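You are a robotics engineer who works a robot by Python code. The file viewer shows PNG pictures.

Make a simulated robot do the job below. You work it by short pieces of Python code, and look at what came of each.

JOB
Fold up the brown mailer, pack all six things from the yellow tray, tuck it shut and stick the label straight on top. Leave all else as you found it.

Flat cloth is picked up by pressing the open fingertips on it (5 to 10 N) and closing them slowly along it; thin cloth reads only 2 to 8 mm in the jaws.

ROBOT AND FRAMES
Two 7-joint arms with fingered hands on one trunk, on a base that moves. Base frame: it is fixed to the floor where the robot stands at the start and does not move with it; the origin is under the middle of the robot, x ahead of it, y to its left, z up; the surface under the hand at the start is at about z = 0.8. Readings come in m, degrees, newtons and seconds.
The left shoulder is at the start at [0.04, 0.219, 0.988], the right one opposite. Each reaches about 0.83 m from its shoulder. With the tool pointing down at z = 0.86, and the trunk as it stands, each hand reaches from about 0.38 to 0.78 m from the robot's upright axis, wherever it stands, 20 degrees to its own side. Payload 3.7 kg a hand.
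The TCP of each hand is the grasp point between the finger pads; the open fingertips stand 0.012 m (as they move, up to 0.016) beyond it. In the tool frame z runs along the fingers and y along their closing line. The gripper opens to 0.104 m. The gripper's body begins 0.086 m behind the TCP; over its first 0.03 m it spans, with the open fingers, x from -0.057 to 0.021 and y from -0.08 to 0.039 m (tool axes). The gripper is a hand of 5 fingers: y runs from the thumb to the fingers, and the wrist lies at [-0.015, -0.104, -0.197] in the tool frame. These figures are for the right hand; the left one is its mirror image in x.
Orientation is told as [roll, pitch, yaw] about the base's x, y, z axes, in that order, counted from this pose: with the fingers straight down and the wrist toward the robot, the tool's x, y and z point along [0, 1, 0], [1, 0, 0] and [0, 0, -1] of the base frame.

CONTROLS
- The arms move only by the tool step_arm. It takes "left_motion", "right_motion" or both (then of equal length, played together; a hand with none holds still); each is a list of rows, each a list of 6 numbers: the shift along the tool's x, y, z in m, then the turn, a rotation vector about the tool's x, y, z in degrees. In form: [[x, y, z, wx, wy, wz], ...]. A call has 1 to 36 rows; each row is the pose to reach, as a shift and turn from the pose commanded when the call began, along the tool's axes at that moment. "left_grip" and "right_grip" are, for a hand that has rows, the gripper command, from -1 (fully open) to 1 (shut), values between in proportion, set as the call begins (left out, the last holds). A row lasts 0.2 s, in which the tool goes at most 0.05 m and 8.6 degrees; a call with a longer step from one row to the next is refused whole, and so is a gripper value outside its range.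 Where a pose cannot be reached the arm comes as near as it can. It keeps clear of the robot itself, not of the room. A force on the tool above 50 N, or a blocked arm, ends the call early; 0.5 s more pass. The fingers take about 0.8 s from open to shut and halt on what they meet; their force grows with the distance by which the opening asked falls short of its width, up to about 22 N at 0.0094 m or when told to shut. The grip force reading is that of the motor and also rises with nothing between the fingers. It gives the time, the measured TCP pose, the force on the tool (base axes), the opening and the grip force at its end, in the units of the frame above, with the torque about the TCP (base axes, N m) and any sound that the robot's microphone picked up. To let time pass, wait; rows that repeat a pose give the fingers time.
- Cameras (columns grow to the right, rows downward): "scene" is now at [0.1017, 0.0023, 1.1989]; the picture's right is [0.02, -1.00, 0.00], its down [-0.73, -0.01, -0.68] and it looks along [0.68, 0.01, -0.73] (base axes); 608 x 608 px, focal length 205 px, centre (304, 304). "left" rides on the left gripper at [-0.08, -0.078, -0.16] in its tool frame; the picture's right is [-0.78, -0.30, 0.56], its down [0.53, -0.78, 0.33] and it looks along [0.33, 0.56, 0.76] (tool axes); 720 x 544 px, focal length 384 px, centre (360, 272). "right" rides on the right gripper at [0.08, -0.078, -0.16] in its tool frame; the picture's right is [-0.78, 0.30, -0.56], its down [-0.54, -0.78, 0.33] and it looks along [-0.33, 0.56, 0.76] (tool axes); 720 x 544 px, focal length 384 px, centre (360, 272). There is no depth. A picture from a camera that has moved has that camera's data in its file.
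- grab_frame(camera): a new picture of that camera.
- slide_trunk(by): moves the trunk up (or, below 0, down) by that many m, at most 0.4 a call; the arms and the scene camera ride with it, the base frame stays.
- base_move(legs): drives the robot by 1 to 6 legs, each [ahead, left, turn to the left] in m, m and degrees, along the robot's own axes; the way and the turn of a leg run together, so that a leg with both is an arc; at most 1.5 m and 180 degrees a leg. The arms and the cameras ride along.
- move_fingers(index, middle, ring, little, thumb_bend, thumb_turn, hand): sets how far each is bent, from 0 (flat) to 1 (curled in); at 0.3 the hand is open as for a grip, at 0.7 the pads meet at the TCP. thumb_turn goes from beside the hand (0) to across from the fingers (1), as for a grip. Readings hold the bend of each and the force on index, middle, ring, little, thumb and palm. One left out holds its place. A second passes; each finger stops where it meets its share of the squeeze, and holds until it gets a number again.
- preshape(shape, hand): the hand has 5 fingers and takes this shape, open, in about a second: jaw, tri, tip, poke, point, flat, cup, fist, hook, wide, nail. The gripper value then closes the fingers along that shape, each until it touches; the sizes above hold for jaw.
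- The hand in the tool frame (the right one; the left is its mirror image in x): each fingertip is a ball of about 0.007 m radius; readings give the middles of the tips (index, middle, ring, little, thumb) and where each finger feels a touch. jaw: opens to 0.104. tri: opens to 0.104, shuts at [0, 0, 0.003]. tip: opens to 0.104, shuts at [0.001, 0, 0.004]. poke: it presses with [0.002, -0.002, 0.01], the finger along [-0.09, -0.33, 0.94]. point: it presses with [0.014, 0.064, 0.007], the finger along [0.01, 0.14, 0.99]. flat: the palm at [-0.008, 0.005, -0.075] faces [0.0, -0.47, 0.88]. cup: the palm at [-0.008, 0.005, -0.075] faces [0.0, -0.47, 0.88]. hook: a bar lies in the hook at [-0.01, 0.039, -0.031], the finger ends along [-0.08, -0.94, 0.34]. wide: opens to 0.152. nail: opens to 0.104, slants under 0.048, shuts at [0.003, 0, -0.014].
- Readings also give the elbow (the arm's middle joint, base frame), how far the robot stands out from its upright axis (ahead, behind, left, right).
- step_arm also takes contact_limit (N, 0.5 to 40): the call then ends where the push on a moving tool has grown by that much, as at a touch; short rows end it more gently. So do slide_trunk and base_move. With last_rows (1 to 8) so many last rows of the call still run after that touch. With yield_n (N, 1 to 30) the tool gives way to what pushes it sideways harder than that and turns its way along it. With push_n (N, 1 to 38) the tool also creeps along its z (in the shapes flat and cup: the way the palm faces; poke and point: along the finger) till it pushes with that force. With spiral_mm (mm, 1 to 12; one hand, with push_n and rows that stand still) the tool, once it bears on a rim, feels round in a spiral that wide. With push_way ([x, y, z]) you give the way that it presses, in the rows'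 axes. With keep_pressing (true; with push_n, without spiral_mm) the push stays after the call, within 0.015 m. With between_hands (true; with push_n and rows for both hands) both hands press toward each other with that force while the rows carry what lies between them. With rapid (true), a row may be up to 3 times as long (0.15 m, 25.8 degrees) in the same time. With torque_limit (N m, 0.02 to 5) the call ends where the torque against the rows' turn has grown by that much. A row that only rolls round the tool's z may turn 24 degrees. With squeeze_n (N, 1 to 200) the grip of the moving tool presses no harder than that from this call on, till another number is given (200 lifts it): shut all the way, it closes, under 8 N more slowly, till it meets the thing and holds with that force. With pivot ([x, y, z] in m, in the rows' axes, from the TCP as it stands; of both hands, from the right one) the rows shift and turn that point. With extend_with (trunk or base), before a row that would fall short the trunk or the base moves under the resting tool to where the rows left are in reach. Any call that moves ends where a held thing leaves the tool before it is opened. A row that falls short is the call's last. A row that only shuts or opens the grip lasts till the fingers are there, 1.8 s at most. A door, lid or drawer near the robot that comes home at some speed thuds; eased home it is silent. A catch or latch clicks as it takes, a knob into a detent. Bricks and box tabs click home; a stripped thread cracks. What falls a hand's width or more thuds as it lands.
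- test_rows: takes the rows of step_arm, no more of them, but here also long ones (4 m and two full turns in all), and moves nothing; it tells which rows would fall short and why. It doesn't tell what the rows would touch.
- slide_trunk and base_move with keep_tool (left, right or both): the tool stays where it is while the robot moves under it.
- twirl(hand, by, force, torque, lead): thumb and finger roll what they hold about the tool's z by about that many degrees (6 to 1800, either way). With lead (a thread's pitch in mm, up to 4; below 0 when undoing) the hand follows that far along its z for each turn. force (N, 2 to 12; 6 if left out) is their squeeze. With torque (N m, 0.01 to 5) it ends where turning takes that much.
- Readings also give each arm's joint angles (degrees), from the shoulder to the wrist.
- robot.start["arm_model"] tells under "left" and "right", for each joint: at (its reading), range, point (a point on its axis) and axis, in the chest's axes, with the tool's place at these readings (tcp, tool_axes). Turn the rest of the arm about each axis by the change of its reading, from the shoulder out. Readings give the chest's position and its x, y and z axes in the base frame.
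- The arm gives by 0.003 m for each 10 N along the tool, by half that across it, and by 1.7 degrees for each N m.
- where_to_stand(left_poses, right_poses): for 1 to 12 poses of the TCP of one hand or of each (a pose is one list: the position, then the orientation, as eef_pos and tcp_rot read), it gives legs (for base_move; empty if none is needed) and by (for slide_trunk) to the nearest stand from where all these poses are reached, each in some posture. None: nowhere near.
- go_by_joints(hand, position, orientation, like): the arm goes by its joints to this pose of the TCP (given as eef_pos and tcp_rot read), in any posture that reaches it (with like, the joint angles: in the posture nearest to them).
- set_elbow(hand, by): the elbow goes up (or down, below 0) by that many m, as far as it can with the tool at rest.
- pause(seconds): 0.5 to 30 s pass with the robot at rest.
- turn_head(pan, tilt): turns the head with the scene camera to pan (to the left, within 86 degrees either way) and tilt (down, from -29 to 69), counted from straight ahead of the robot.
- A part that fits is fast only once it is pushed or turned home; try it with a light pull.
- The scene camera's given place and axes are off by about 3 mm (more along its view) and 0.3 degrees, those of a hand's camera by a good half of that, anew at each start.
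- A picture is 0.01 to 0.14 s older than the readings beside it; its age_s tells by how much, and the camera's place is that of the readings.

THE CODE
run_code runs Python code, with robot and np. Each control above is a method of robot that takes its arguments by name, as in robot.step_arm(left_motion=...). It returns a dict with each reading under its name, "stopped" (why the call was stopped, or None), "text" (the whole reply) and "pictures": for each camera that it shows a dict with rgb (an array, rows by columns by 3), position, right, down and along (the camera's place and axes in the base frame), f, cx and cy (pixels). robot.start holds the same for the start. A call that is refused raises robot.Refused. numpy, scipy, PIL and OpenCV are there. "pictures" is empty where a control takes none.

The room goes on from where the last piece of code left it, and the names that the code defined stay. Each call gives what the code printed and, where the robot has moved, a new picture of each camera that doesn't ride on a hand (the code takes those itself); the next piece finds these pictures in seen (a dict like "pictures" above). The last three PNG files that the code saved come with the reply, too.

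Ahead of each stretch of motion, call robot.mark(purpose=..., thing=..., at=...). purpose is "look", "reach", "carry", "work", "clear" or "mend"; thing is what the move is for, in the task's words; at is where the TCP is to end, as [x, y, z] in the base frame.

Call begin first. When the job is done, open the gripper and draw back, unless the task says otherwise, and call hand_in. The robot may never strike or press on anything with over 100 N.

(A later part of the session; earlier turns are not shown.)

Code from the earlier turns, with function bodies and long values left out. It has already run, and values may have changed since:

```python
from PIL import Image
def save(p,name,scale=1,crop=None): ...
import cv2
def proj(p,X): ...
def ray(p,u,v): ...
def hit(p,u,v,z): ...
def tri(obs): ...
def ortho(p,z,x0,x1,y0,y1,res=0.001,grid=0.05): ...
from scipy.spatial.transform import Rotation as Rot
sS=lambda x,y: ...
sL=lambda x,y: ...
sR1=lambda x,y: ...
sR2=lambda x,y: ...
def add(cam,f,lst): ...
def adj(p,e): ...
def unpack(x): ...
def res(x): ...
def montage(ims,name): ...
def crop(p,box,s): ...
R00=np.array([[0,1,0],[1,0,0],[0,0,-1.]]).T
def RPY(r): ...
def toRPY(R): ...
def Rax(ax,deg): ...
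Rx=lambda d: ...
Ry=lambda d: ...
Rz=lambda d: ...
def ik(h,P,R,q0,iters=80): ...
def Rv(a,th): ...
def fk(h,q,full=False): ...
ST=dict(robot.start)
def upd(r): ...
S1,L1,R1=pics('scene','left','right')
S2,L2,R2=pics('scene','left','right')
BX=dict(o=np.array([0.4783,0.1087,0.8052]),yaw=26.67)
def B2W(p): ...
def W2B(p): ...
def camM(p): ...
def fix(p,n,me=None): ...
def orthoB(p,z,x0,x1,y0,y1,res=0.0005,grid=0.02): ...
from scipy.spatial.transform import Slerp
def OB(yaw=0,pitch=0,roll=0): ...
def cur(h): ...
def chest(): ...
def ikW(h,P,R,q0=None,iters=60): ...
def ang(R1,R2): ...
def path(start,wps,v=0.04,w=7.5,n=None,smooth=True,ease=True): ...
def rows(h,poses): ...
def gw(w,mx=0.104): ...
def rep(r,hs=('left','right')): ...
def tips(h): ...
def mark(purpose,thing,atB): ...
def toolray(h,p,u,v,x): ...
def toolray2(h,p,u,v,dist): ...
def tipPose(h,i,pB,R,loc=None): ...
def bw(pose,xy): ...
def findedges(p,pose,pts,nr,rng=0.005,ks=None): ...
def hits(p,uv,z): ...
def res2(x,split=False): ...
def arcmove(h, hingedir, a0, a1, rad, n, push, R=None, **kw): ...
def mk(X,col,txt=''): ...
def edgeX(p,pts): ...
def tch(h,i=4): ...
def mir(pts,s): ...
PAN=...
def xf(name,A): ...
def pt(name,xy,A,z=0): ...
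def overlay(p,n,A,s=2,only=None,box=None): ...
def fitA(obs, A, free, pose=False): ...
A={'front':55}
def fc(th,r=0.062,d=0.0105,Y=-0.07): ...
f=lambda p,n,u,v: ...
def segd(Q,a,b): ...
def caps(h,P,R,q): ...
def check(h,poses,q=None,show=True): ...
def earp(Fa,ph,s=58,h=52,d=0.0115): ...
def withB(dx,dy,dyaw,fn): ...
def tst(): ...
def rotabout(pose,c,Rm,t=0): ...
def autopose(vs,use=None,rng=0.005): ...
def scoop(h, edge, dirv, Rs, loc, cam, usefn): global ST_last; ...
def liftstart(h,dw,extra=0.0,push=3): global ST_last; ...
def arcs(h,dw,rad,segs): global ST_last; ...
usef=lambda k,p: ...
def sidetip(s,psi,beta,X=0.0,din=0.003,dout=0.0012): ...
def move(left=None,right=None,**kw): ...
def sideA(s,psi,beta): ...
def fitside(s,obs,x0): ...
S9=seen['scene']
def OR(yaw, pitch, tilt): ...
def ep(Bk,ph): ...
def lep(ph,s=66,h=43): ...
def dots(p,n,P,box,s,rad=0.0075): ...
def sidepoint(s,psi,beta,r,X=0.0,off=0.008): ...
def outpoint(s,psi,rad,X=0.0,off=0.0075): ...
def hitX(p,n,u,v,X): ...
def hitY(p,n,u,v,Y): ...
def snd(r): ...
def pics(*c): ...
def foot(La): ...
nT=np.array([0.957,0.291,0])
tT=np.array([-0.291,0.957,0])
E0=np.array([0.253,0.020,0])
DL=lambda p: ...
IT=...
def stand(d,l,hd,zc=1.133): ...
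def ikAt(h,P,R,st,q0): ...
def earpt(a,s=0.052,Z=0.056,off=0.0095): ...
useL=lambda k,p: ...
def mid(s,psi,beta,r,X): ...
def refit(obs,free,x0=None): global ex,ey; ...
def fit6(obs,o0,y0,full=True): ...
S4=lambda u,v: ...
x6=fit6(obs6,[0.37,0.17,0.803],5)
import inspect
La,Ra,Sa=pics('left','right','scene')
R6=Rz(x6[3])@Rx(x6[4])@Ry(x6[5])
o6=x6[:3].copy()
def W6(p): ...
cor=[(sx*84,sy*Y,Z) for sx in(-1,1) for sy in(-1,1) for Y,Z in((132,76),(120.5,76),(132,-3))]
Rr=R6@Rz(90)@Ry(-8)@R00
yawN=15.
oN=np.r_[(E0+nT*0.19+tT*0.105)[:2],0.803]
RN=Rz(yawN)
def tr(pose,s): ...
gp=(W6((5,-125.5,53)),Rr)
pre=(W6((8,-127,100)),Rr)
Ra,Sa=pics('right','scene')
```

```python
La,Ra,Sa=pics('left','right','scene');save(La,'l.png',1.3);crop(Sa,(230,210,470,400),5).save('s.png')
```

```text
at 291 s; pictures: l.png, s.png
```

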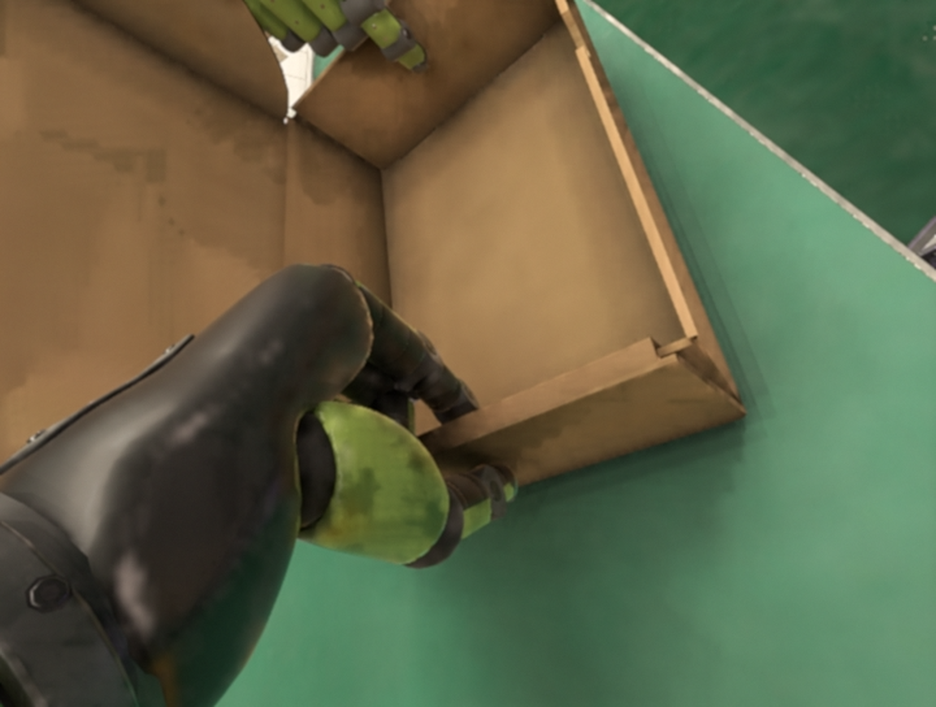

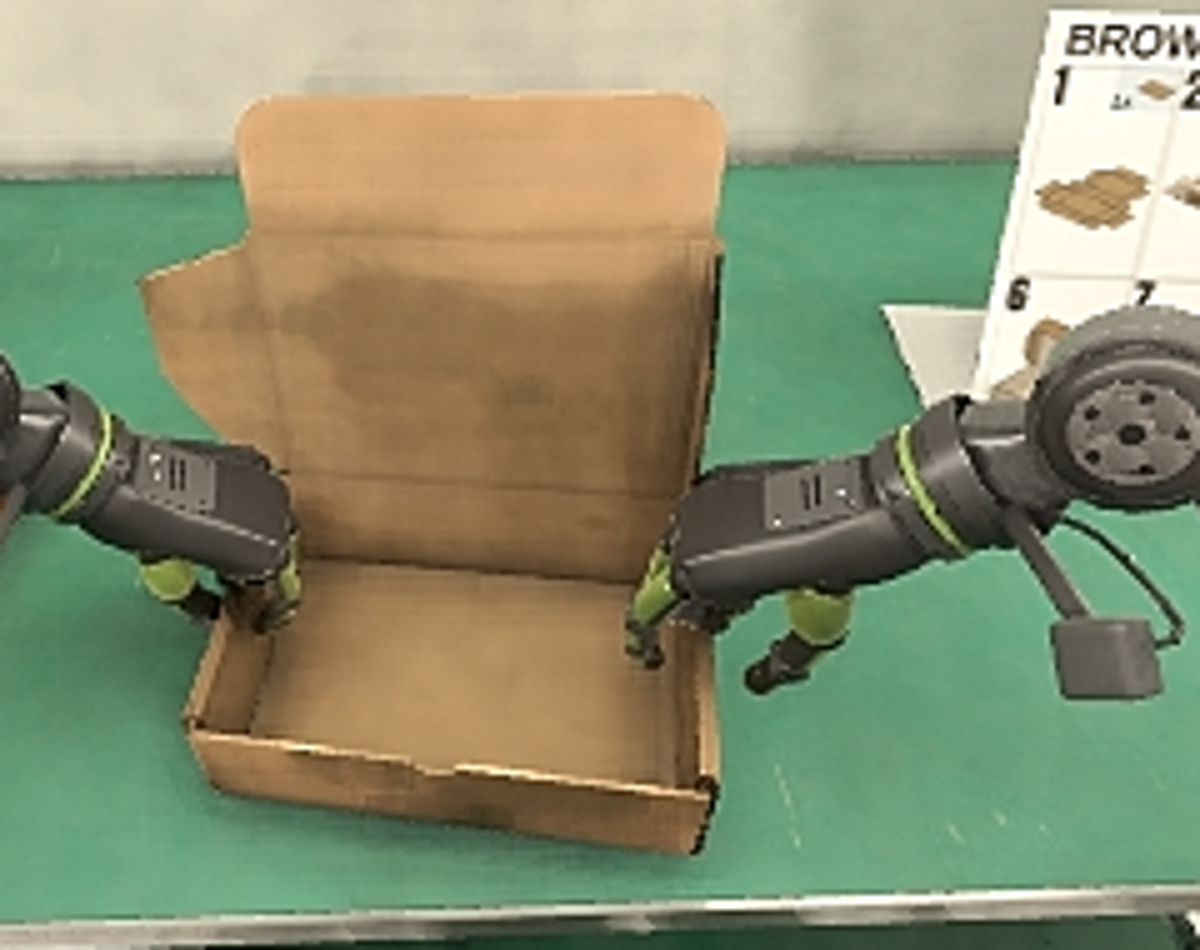

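```python
k=1.3
obs=[(Ra,'R',(-.085,-.1295,-.002),224/k,408/k),(Ra,'R',(-.084,.1205,0),400/k,125/k),(Ra,'R',(.084,.1205,0),560/k,250/k),
(La,'L',(.084,-.1205,0),382/k,170/k),(La,'L',(-.085,.1295,-.002),745/k,410/k),(La,'L',(-.084,-.1205,0),560/k,25/k)]
x6=fit6(obs,x6[:3],x6[3])
R6=Rz(x6[3])@Rx(x6[4])@Ry(x6[5]);o6=x6[:3].copy()
cor=[(sx*84,sy*Y,Z) for sx in(-1,1) for sy in(-1,1) for Y,Z in((129.5,76),(122,76),(129.5,-2))]
montage([dots(Ra,'R',W2B(W6(cor)),(150,0,550,400),2,0.001),dots(La,'L',W2B(W6(cor)),(200,0,620,400),2,0.001)],'m.png')
for h in('left','right'):print(np.round((cur(h)[0]-o6)@R6*1000,1),np.round((B2W(tips(h))-o6)@R6*1000))
print(ST['left_ft_force'],ST['left_ft_torque'],ST['left_finger forces'])
```

```text
[ 0.3432  0.1569  0.8161  4.7912 -5.5603 -0.4626] [ 3.9  4.8 -3.  -1.3  4.3  2.6 -2.6  6.6 -0.2  2.3  9.4 -8.7]
[  0.6 123.1  42.8] [[  2. 115.  41.]
 [  3. 125. 102.]
 [ 18. 131. 110.]
 [ 29. 135. 117.]
 [ -2. 136.  40.]]
[ -10.4 -127.    56.7] [[  -8. -100.   56.]
 [  -1. -137.  102.]
 [  15. -142.  109.]
 [  26. -145.  114.]
 [ -13. -154.   50.]]
[-0.3, 1.6, 4.9] [-0.01, -0.01, -0.02] [8.1, 1.7, 0.1, 0.1, 9.4, 0.1]
at 291 s; pictures: m.png
```

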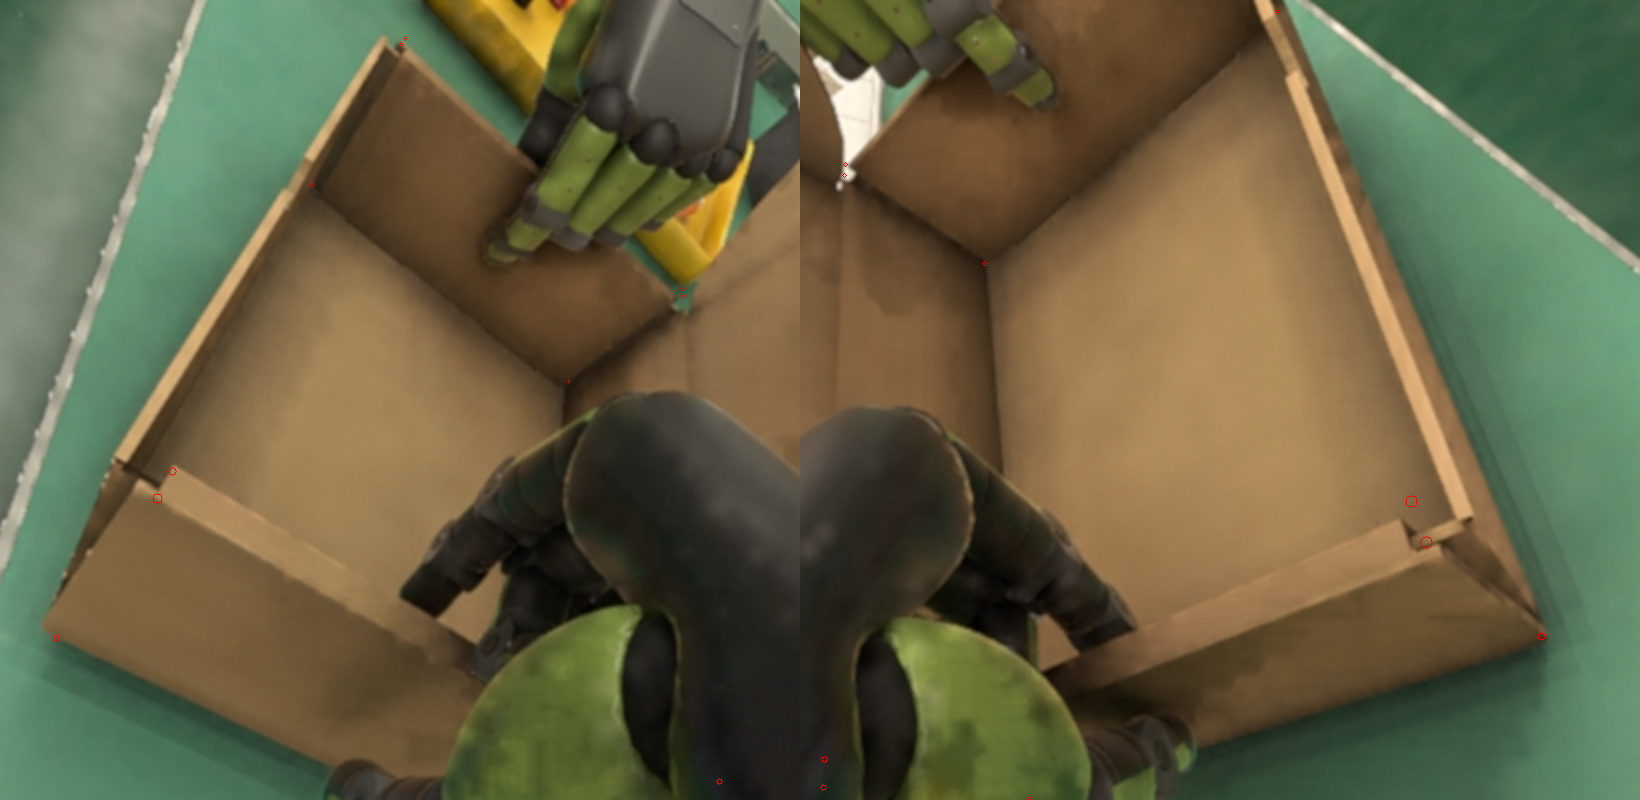

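```python
r=move(right=[cur('right')],raw=True,rg=1,squeeze_n=10)
print(ST['left_ft_force'],ST['left_finger forces'])
```

```text
left_mean force : [-0.5, 1.42, 5.1]
   left_touch : [[-0.001, 0.0028, 0.002], [0.0094, 0.0034, -0.0309], None, None, [-0.0022, -0.0076, 0.0017]]
   right_mean force : [0.43, -1.19, 0.15]
   right_touch : [[0.0, 0.0066, 0.0031], None, None, [-0.0484, 0.0251, -0.0805], [0.0001, -0.0019, 0.0026]]
   right joints allow a turn about the tool's z of : [160.0, -170.0]
R t=293.2 B [-67.6 -19.4  82. ] rpy [ 0.1 -1.9 64.9] F [-1.2 -2.6  0.1] w 0.0088 ff [7.7, 0.0, 0.0, 1.4, 7.7, 0.1]
[0.2, 1.3, 4.9] [8.6, 1.7, 0.0, 0.1, 9.8, 0.0]
at 293 s; pictures: scene
```

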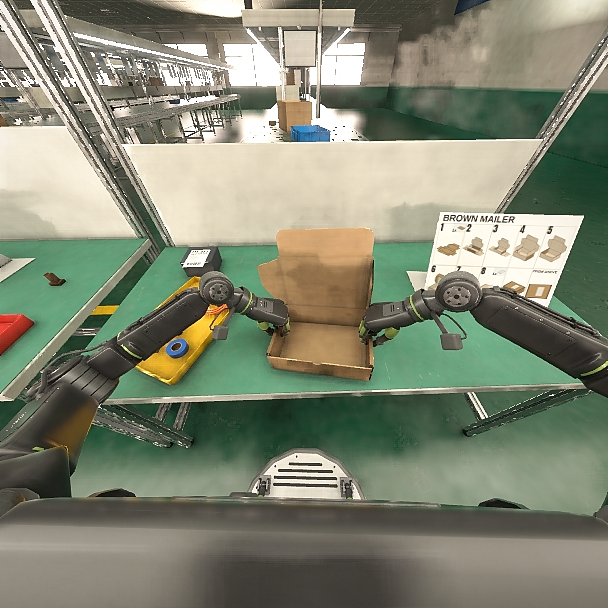

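```python
L0=cur('left');R0=cur('right')
def trL(s,dz):
    p,Rm=tr(L0,s);return (p+[0,0,dz],Rz(-(yawN-x6[3])*s)@Rm)
def trR(s,dz):
    p,Rm=tr(R0,s);return (p+[0,0,dz],Rm)
ss=[(0.02,.004),(0.1,.008),(0.25,.009),(0.45,.010),(0.65,.010),(0.82,.009),(0.94,.007),(1,.004),(1,.0012)]
Ls=[trL(*a) for a in ss];Rs=[trR(s,dz-0.001*s) for s,dz in ss]
print(Ls[-1][0],Rs[-1][0],toRPY(Ls[-1][1]),toRPY(Rs[-1][1]))
robot.mark(purpose='carry',thing='brown mailer',at=[round(float(x),4) for x in Rs[-1][0]])
BX['o']=oN.copy();BX['yaw']=yawN;ex=Rz(yawN)@[1,0,0];ey=Rz(yawN)@[0,1,0]
move(left=Ls,right=Rs,raw=True)
La,Ra,Sa=pics('left','right','scene');save(La,'l.png',1.3);save(Ra,'r.png',1.3)
```

```text
[0.37312487 0.29498834 0.84685969] [0.42708503 0.05024116 0.86015825] [  5.7025699    0.23512901 -73.25354422] [  0.90658058  -7.42124457 101.42068578]
   left_touch : [[-0.0016, 0.0028, 0.0016], None, None, None, [-0.0029, -0.0058, 0.0018]]
   right_touch : [[-0.0005, 0.0082, 0.0029], None, None, [-0.0484, 0.0259, -0.0797], [0.0014, -0.0019, 0.0032]]
   left joints allow a turn about the tool's z of : [140.0, -120.0]
   right joints allow a turn about the tool's z of : [200.0, -130.0]
L t=295.8 B [ -0.7 123.8  44.3] rpy [  5.3   0.4 -88.3] F [0.5 0.4 2. ] w 0.0118 ff [8.2, 0.2, 0.1, 0.0, 8.7, 0.0]
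R t=295.8 B [ -11.6 -129.    57.1] rpy [ 0.8 -7.8 86.3] F [ 0.4 -0.7 -0.5] w 0.0084 ff [8.4, 0.0, 0.0, 1.3, 7.1, 0.0]
at 296 s; pictures: scene, l.png, r.png
```

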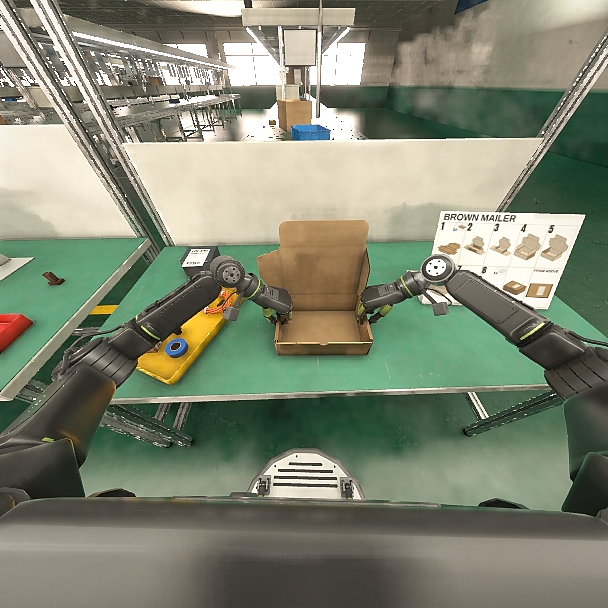

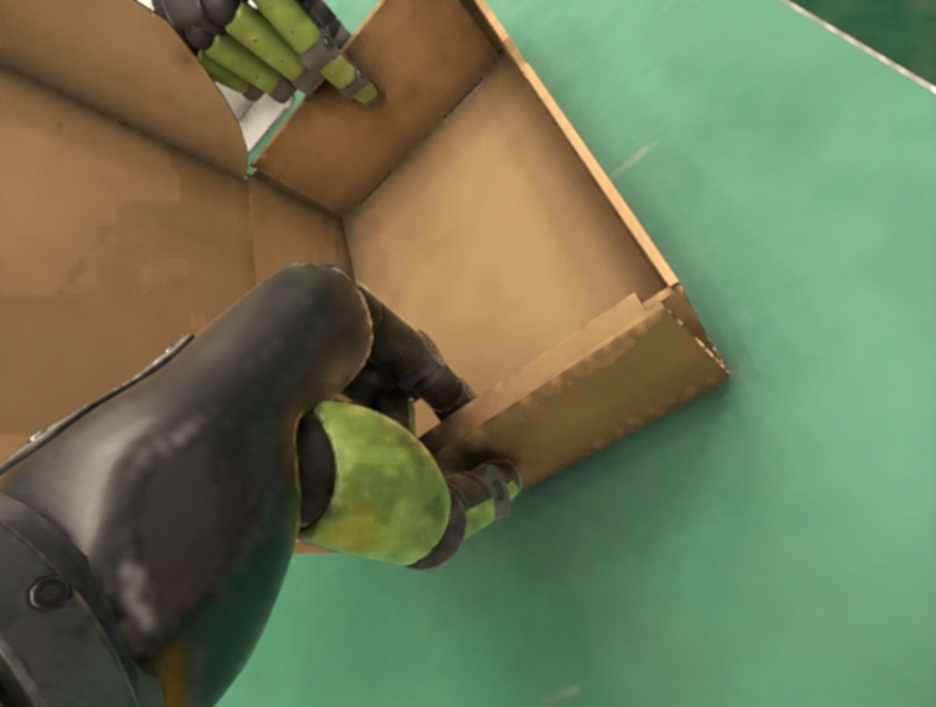

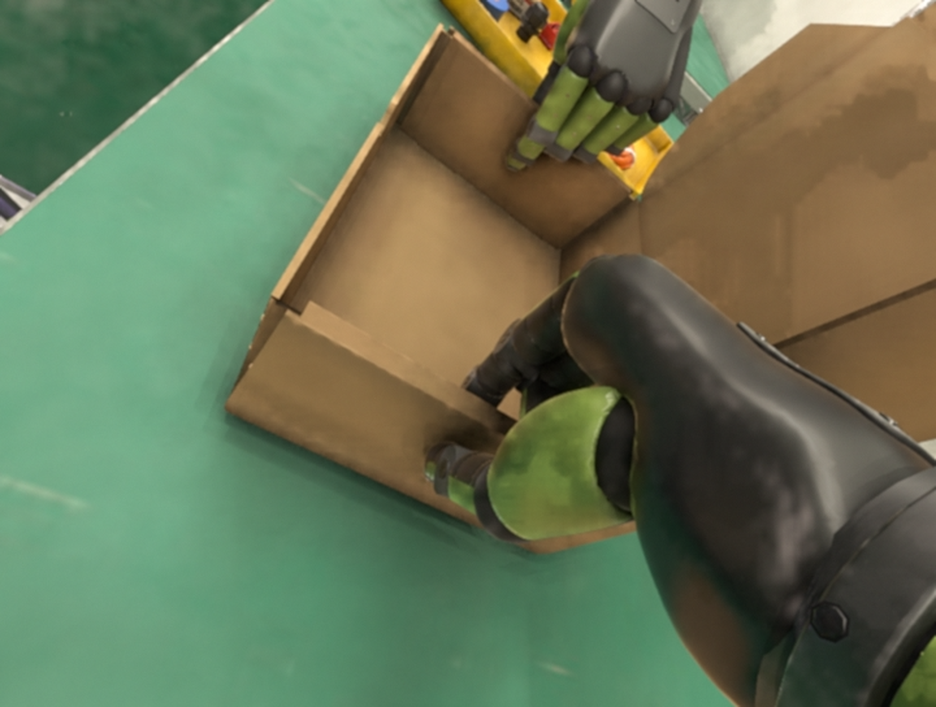

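```python
S0=robot.start['pictures']['scene']
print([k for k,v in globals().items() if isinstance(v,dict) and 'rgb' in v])
print(IT)
im=ortho(fix(S0,'S'),0.815,0.08,0.72,0.40,0.80,0.0007)
Image.fromarray(im).save('o.png')
uv=proj(S0,np.array([0.32,0.6,0.81]));print(uv)
crop(S0,(int(uv[0])-75,int(uv[1])-90,int(uv[0])+75,int(uv[1])+70),6).save('s.png')
```

```text
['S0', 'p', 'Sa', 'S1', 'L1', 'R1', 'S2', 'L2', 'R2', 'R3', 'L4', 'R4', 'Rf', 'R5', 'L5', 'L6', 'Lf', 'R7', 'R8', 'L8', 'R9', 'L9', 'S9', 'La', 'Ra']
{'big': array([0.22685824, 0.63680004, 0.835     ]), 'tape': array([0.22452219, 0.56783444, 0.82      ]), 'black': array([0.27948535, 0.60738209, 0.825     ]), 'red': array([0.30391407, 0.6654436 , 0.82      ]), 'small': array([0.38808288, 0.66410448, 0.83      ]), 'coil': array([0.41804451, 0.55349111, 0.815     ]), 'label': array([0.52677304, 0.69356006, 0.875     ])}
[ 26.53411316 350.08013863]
at 296 s; pictures: o.png, s.png
```

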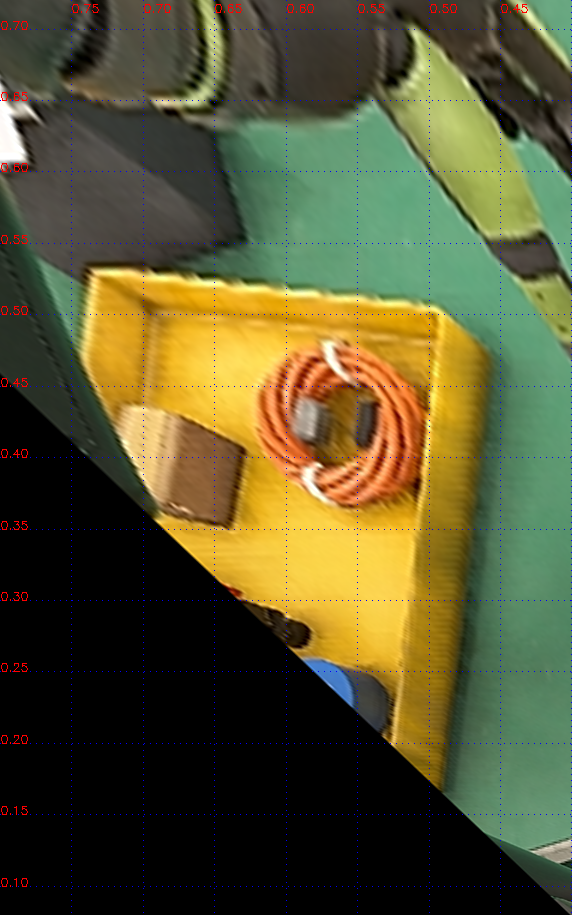

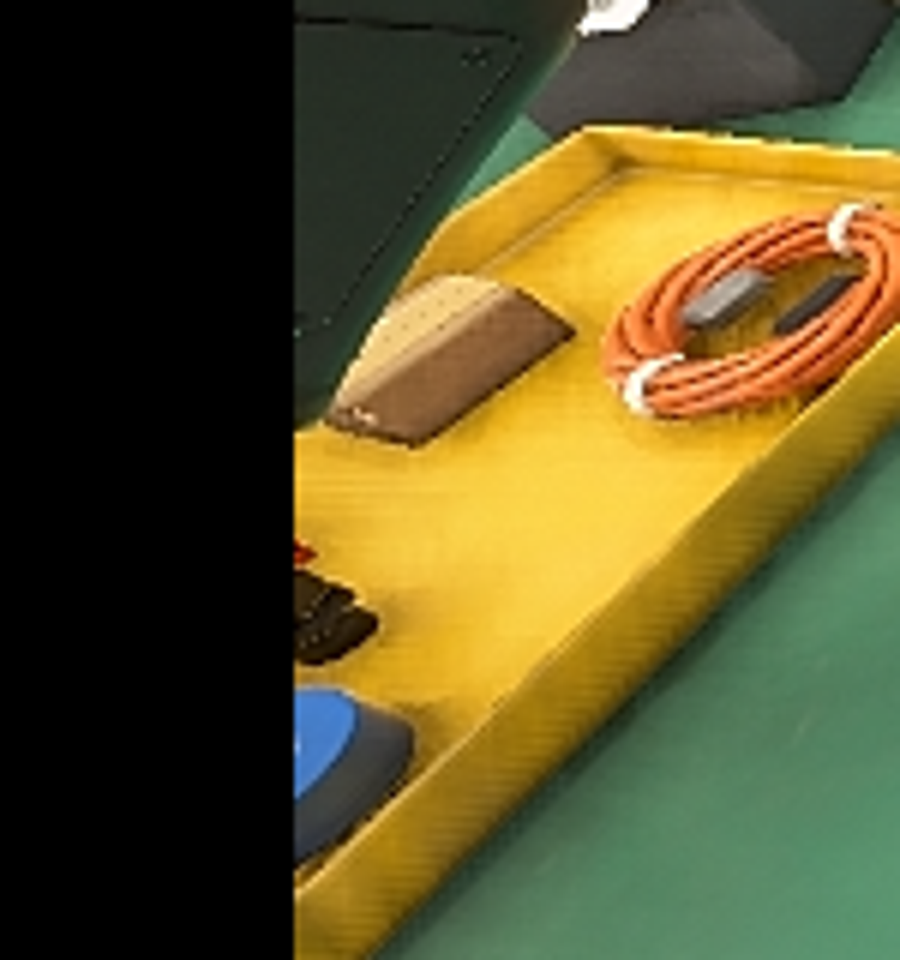

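```python
ims=[Image.fromarray(ortho(fix(p,'S'),0.825,0.10,0.72,0.44,0.80,0.0008)) for p in (S1,S2,S9,Sa)]
montage(ims,'o.png')
```

```text
at 296 s; pictures: o.png
```

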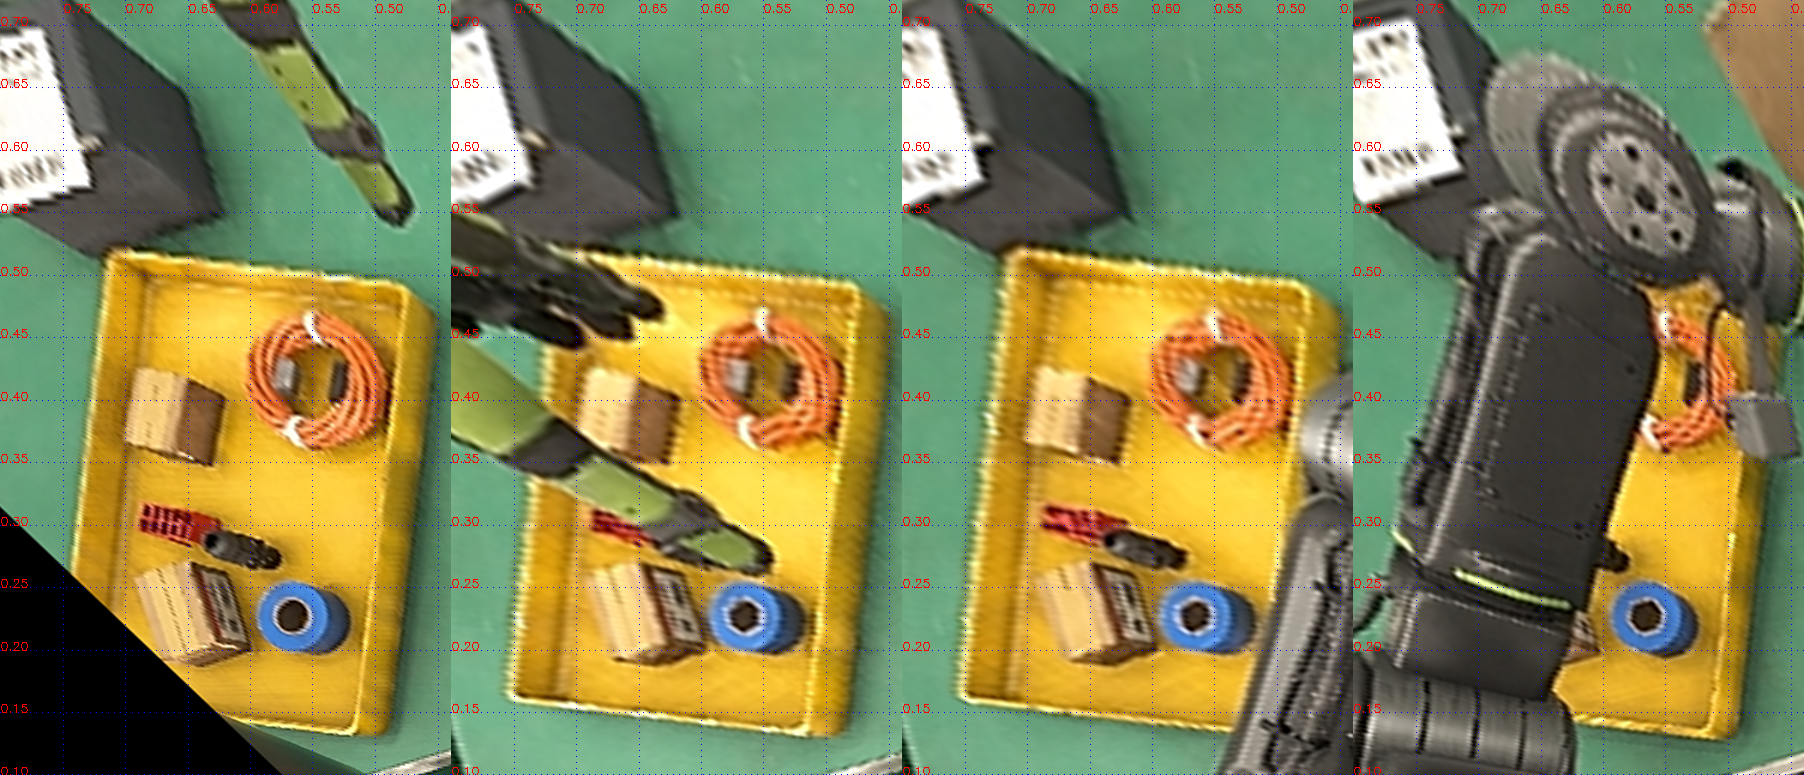

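```python
print(PAN['dustR'],PAN['lid'],PAN['tuck'],PAN['front'])
def hsph(h,w=None,shape='tip'):
    # spheres in the tool frame (right hand; mirrored for left)
    if w is None: w=ST[h+'_width']
    S=[]
    def chain(pts,r,n=3):
        for a,b in zip(pts,pts[1:]):
            for t in np.linspace(0,1,n,endpoint=False): S.append(np.r_[np.array(a)*(1-t)+np.array(b)*t,r])
        S.append(np.r_[pts[-1],r])
    hw=w/2+0.007;f=w/0.104
    def finger(x0,x1,z1,dz=0):
        chain([(x1,hw,z1),((x0+2*x1)/3,0.025+0.034*f,-0.018+dz),((2*x0+x1)/3,0.033+0.02*f,-0.043+dz),(x0,0.02,-0.085+dz)],0.008)
    def curled(x0,dz): chain([(x0*0.8,-0.003,-0.062+dz),(x0*0.9,-0.006,-0.042+dz),(x0,0.018,-0.042+dz),(x0,0.022,-0.085+dz)],0.009)
    if shape=='tip':
        finger(0.01,0.001,0.003);curled(-0.01,0);curled(-0.029,-0.004);curled(-0.047,-0.009)
    elif shape=='tri':
        finger(0.01,0.008,0.003);finger(-0.01,-0.009,0.003);curled(-0.029,-0.004);curled(-0.047,-0.009)
    else:
        finger(0.01,0.006,0.003);finger(-0.01,-0.011,0.004);finger(-0.029,-0.028,0,-0.003);finger(-0.047,-0.043,-0.014,-0.008)
    chain([(0,-hw,0.002),(0,-0.03-0.028*f,-0.022),(0.002,-0.045-0.008*f,-0.05)],0.009)
    chain([(0.002,-0.045,-0.065),(0,-0.045,-0.1)],0.02,2)
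    for x in(0.004,-0.018,-0.04): chain([(x,0.012,-0.09),(x*0.6-0.006,-0.045,-0.135)],0.018,3)
    chain([(-0.015,-0.06,-0.15),(-0.015,-0.104,-0.197)],0.033,2);S.append(np.r_[-0.015,-0.104,-0.197,0.042])
    S.append(np.r_[0.086,-0.088,-0.173,0.026])
    S=np.array(S)
    if h=='left':S[:,0]*=-1
    return S
def drawS(p,n,h,box,s,**kw):
    c=fix(p,n);im=np.array(crop(p,box,s));P,R=cur(h)
    for q in hsph(h,**kw):
        W=P+R@q[:3];d=(W-c['position'])@c['along']
        if d<0.04:continue
        u,v=(proj(c,W)-box[:2])*s;cv2.circle(im,(int(u),int(v)),max(1,int(q[3]/d*c['f']*s)),(255,0,0),1)
    return Image.fromarray(im)
montage([drawS(Sa,'S','left',(200,240,320,350),7),drawS(Ra,'R','left',(340,0,580,170),4)],'m.png')
drawS(La,'L','left',(0,100,500,544),2).save('l.png')
```

```text
('lid', (0, -117), (-1, 0, 0), [(161, -117), (165, -132), (175, -146), (200, -166), (231, -183), (294, -183), (317, -117)]) ('back', (160, 0), (0, -1, 0), [(160, -117), (323, -117), (323, 117), (160, 117)]) ('lid', (323, 0), (0, -1, 0), [(323, -112), (374, -112), (387, -106), (392.5, -92), (392.5, 92), (387, 106), (374, 112), (323, 112)]) ('base', (-85, 0), (0, 1, 0), [(-85, -125), (-159.5, -125), (-159.5, -11), (-150, -5), (-150, 5), (-159.5, 11), (-159.5, 125), (-85, 125)])
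at 296 s; pictures: m.png, l.png
```

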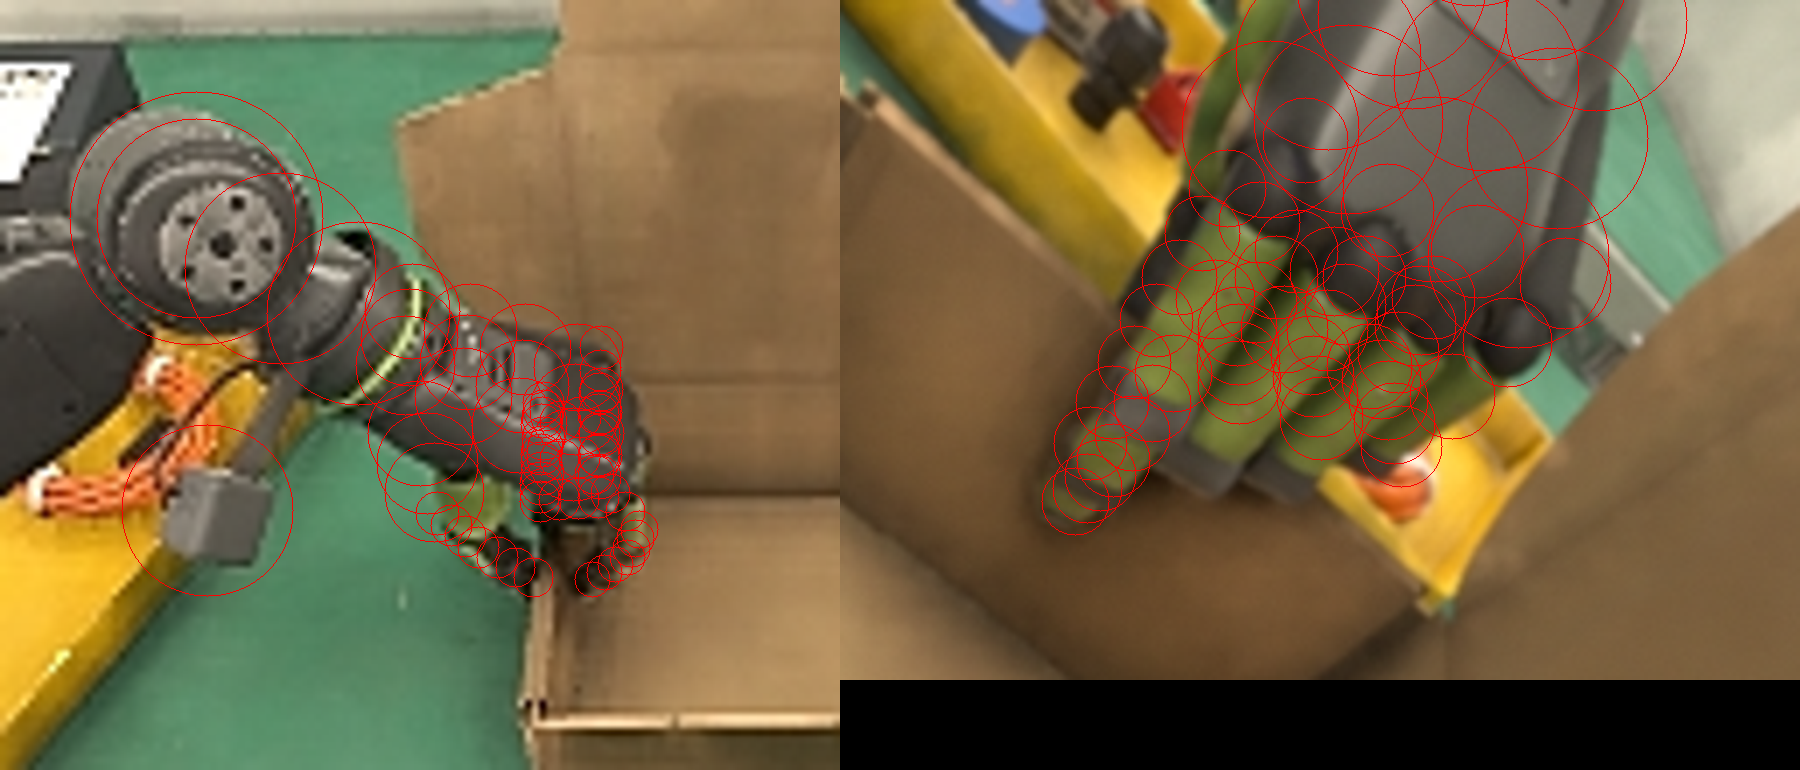

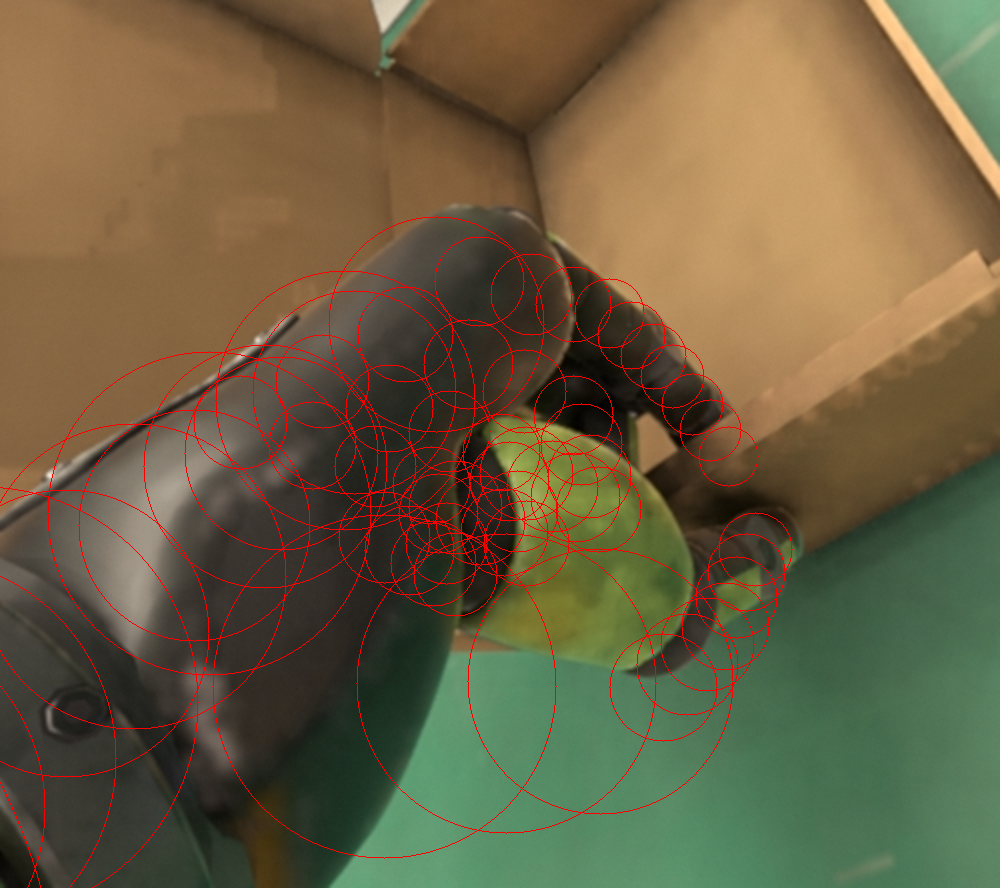

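```python
src=inspect.getsource(hsph).replace("(x0*0.9,-0.006,-0.042+dz),(x0,0.018,-0.042+dz)","(x0*0.9,-0.002,-0.041+dz),(x0,0.022,-0.038+dz)").replace("chain([(0.002,-0.045,-0.065),(0,-0.045,-0.1)],0.02,2)","chain([(0.0,-0.027,-0.06),(0,-0.027,-0.095)],0.018,2)").replace("(0.002,-0.045-0.008*f,-0.05)","(0.002,-0.036-0.012*f,-0.045)")
exec(src)
from scipy.spatial import cKDTree
from matplotlib.path import Path as MPath
```

```text
Traceback (most recent call last):
  File "code158", line 4, in <module>
    from matplotlib.path import Path as MPath
ModuleNotFoundError: No module named 'matplotlib'
at 296 s; pictures: none, as the robot has not moved
```

```python
PG={}
for k in PAN:
    poly=np.array(PAN[k][3],float);lo=poly.min(0);hi=poly.max(0)
    g=[(x,y) for x in np.arange(lo[0],hi[0],3) for y in np.arange(lo[1],hi[1],3) if cv2.pointPolygonTest(poly.astype(np.float32),(float(x),float(y)),False)>=0]
    for a,b in zip(poly,np.roll(poly,-1,0)): g+=list(a+np.linspace(0,1,max(2,int(np.linalg.norm(b-a)/2)))[:,None]*(b-a))
    PG[k]=np.c_[np.array(g)/1000,np.zeros(len(g))]
def clouds(A,names=('base','front','back','lid','tuck','outL','inL','outR','inR','dustL','dustR')):
    out={}
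    for k in names:
        Rm,t=xf(k,A);out[k]=cKDTree(B2W((PG[k]+[0,0,-0.0015])@Rm.T+t))
    return out
def clear(h,poses,w=None,shape='tip',C=None,lim=0.03,extra=None):
    C=C or clouds(A);S=hsph(h,w,shape);res={}
    if extra is not None:S=np.r_[S,extra]
    for i,(P,R) in enumerate(poses):
        W=P+S[:,:3]@R.T
        for k,t in C.items():
            d=t.query(W)[0]-S[:,3]-0.0015;j=d.argmin()
            if d[j]<res.get(k,(lim,))[0]:res[k]=(d[j],i,j)
    print(h,{k:(round(v[0]*1000),'row%d'%v[1],tuple(int(x) for x in np.round(S[v[2],:3]*1000))) for k,v in res.items()})
def OW(yaw,pitch=0,roll=0): return Rz(yaw)@Ry(pitch)@Rx(roll)@R00
def Bm(*p): return B2W(np.array(p,float)/1000)
def markW(purpose,thing,at): robot.mark(purpose=purpose,thing=thing,at=[round(float(x),4) for x in at])
A['dustR']=45
Lw=[(Bm(-3,125,70),cur('left')[1]),(Bm(-12,135,108),OB(-86,0,3)),(Bm(-12,250,135),OB(-58)),(np.array([0.345,0.565,0.92]),OW(-9))]
Rw=[(Bm(-22,-129,80),cur('right')[1]),(Bm(-35,-140,108),OB(84,-8)),(Bm(-45,-235,135),OB(75,-12))]
pl=path(cur('left'),Lw);pr=path(cur('right'),Rw,n=len(pl))
clear('left',pl,0.035);clear('right',pr,0.035);check('left',pl);check('right',pr)
move(left=Lw,right=Rw,test=True)
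```

```text
left {'outL': (10, 'row0', (0, -24, 2)), 'inL': (11, 'row0', (-1, 24, 3))}
right {'outR': (13, 'row0', (0, -24, 2)), 'inR': (8, 'row0', (1, 24, 3)), 'dustR': (18, 'row0', (-37, -7, -105))}
left {'easel': (np.float64(0.481), 'palm'), 'table': (np.float64(0.133), 'upper')} [ 50.  65. -40.  97.  75. -67.   1.]
right {'easel': (np.float64(0.196), 'fore'), 'table': (np.float64(0.139), 'palm')} [ 56.  70. -51.  96. 120. -69. -59.]
11 rows: every row is in reach
left fingertips at the last pose, as now bent (base frame): [[0.351, 0.561, 0.917], [0.343, 0.574, 0.978], [0.343, 0.59, 0.985], [0.343, 0.602, 0.99], [0.331, 0.564, 0.917]]
right fingertips at the last pose, as now bent (base frame): [[0.421, -0.05, 0.936], [0.43, -0.076, 0.995], [0.447, -0.08, 1.0], [0.459, -0.082, 1.006], [0.422, -0.069, 0.934]]
at 296 s; pictures: scene
```

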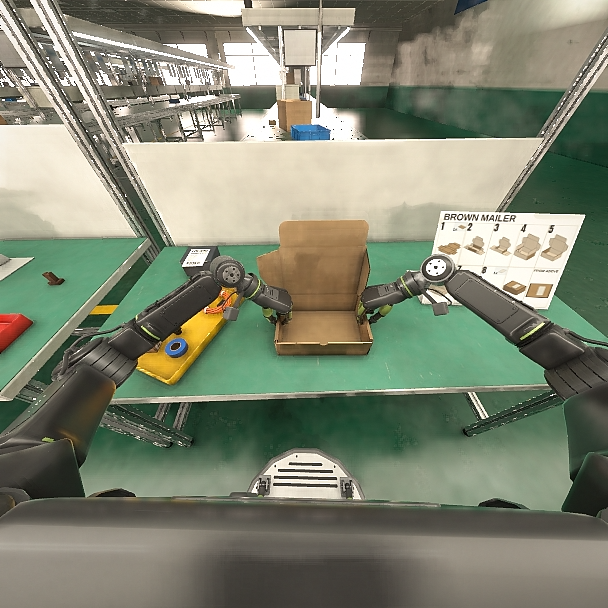

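```python
markW('clear','brown mailer',Bm(-12,135,108))
r=move(left=[cur('left')],right=[cur('right')],raw=True,lg=gw(0.042),rg=gw(0.035),quiet=True)
markW('reach','orange cable coil',Lw[-1][0])
move(left=Lw,right=Rw)
La,Ra,Sa=pics('left','right','scene');save(La,'l.png',1.6);save(Ra,'r.png',1.3)
```

```text
left joints allow a turn about the tool's z of : [150.0, -180.0]
   right joints allow a turn about the tool's z of : [200.0, -130.0]
L t=300.8 B [ 43.6 391.2 113.5] rpy [  0.3   0.6 -24.1] F [0.1 0.8 0. ] w 0.0429 ff [0.0, 0.0, 0.1, 0.1, 0.0, 0.1]
R t=300.8 B [ -44.2 -233.2  138. ] rpy [  0.  -11.7  75.1] F [-0.   0.2  0.1] w 0.0345 ff [0.0, 0.0, 0.0, 0.1, 0.0, 0.1]
at 301 s; pictures: scene, l.png, r.png
```

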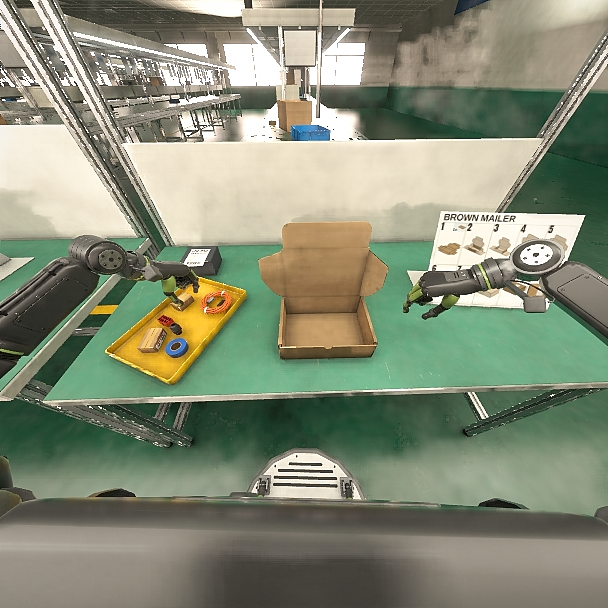

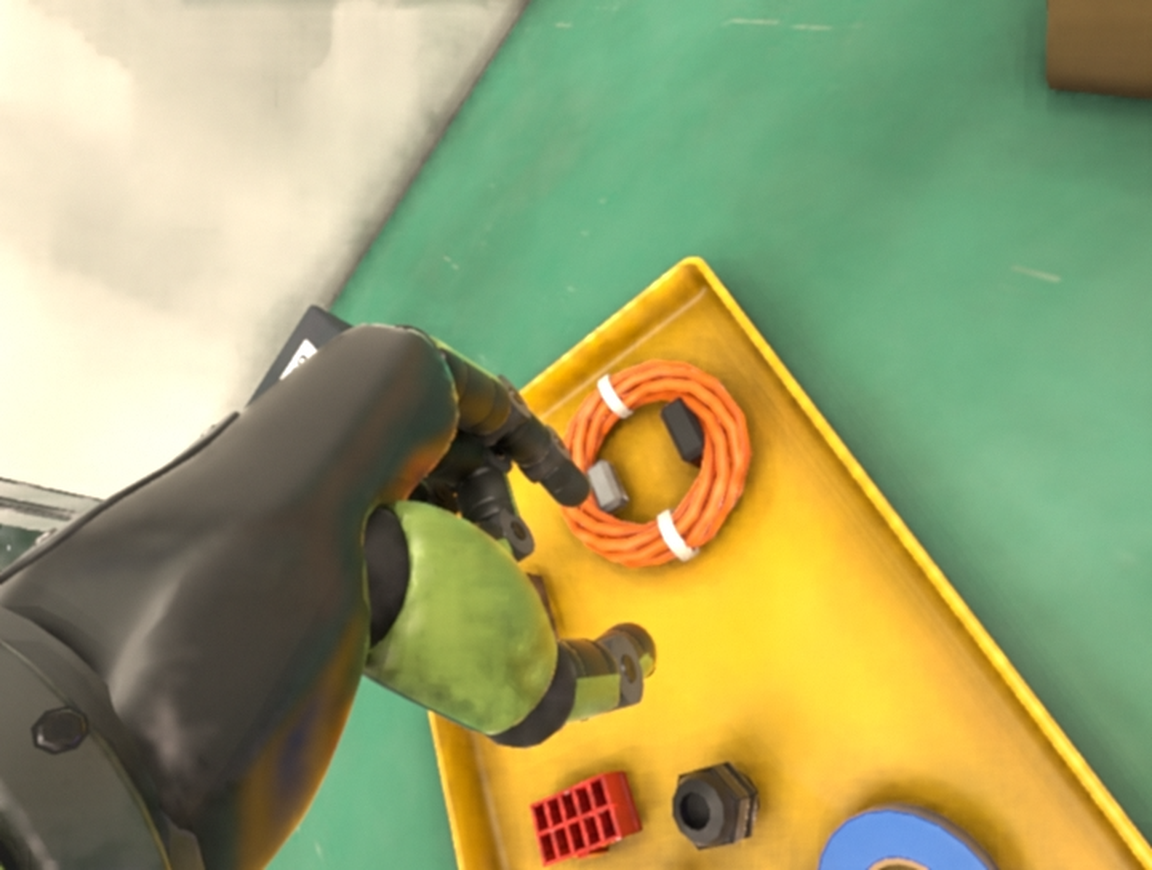

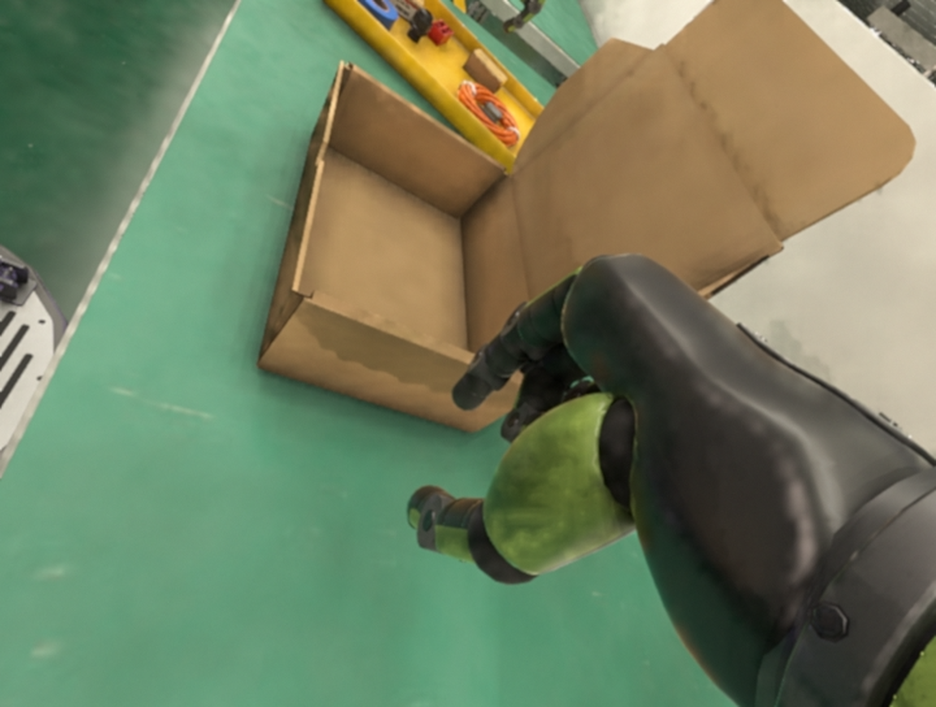

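```python
L10,R10,S10=La,Ra,Sa
crop(Sa,(250,210,400,370),7).save('s.png')
montage([crop(Sa,(120,270,260,380),7),crop(Ra,(260,0,420,130),6)],'m.png')
crop(La,(310,200,660,544),3.4).save('l.png')
```

```text
at 301 s; pictures: s.png, m.png, l.png
```

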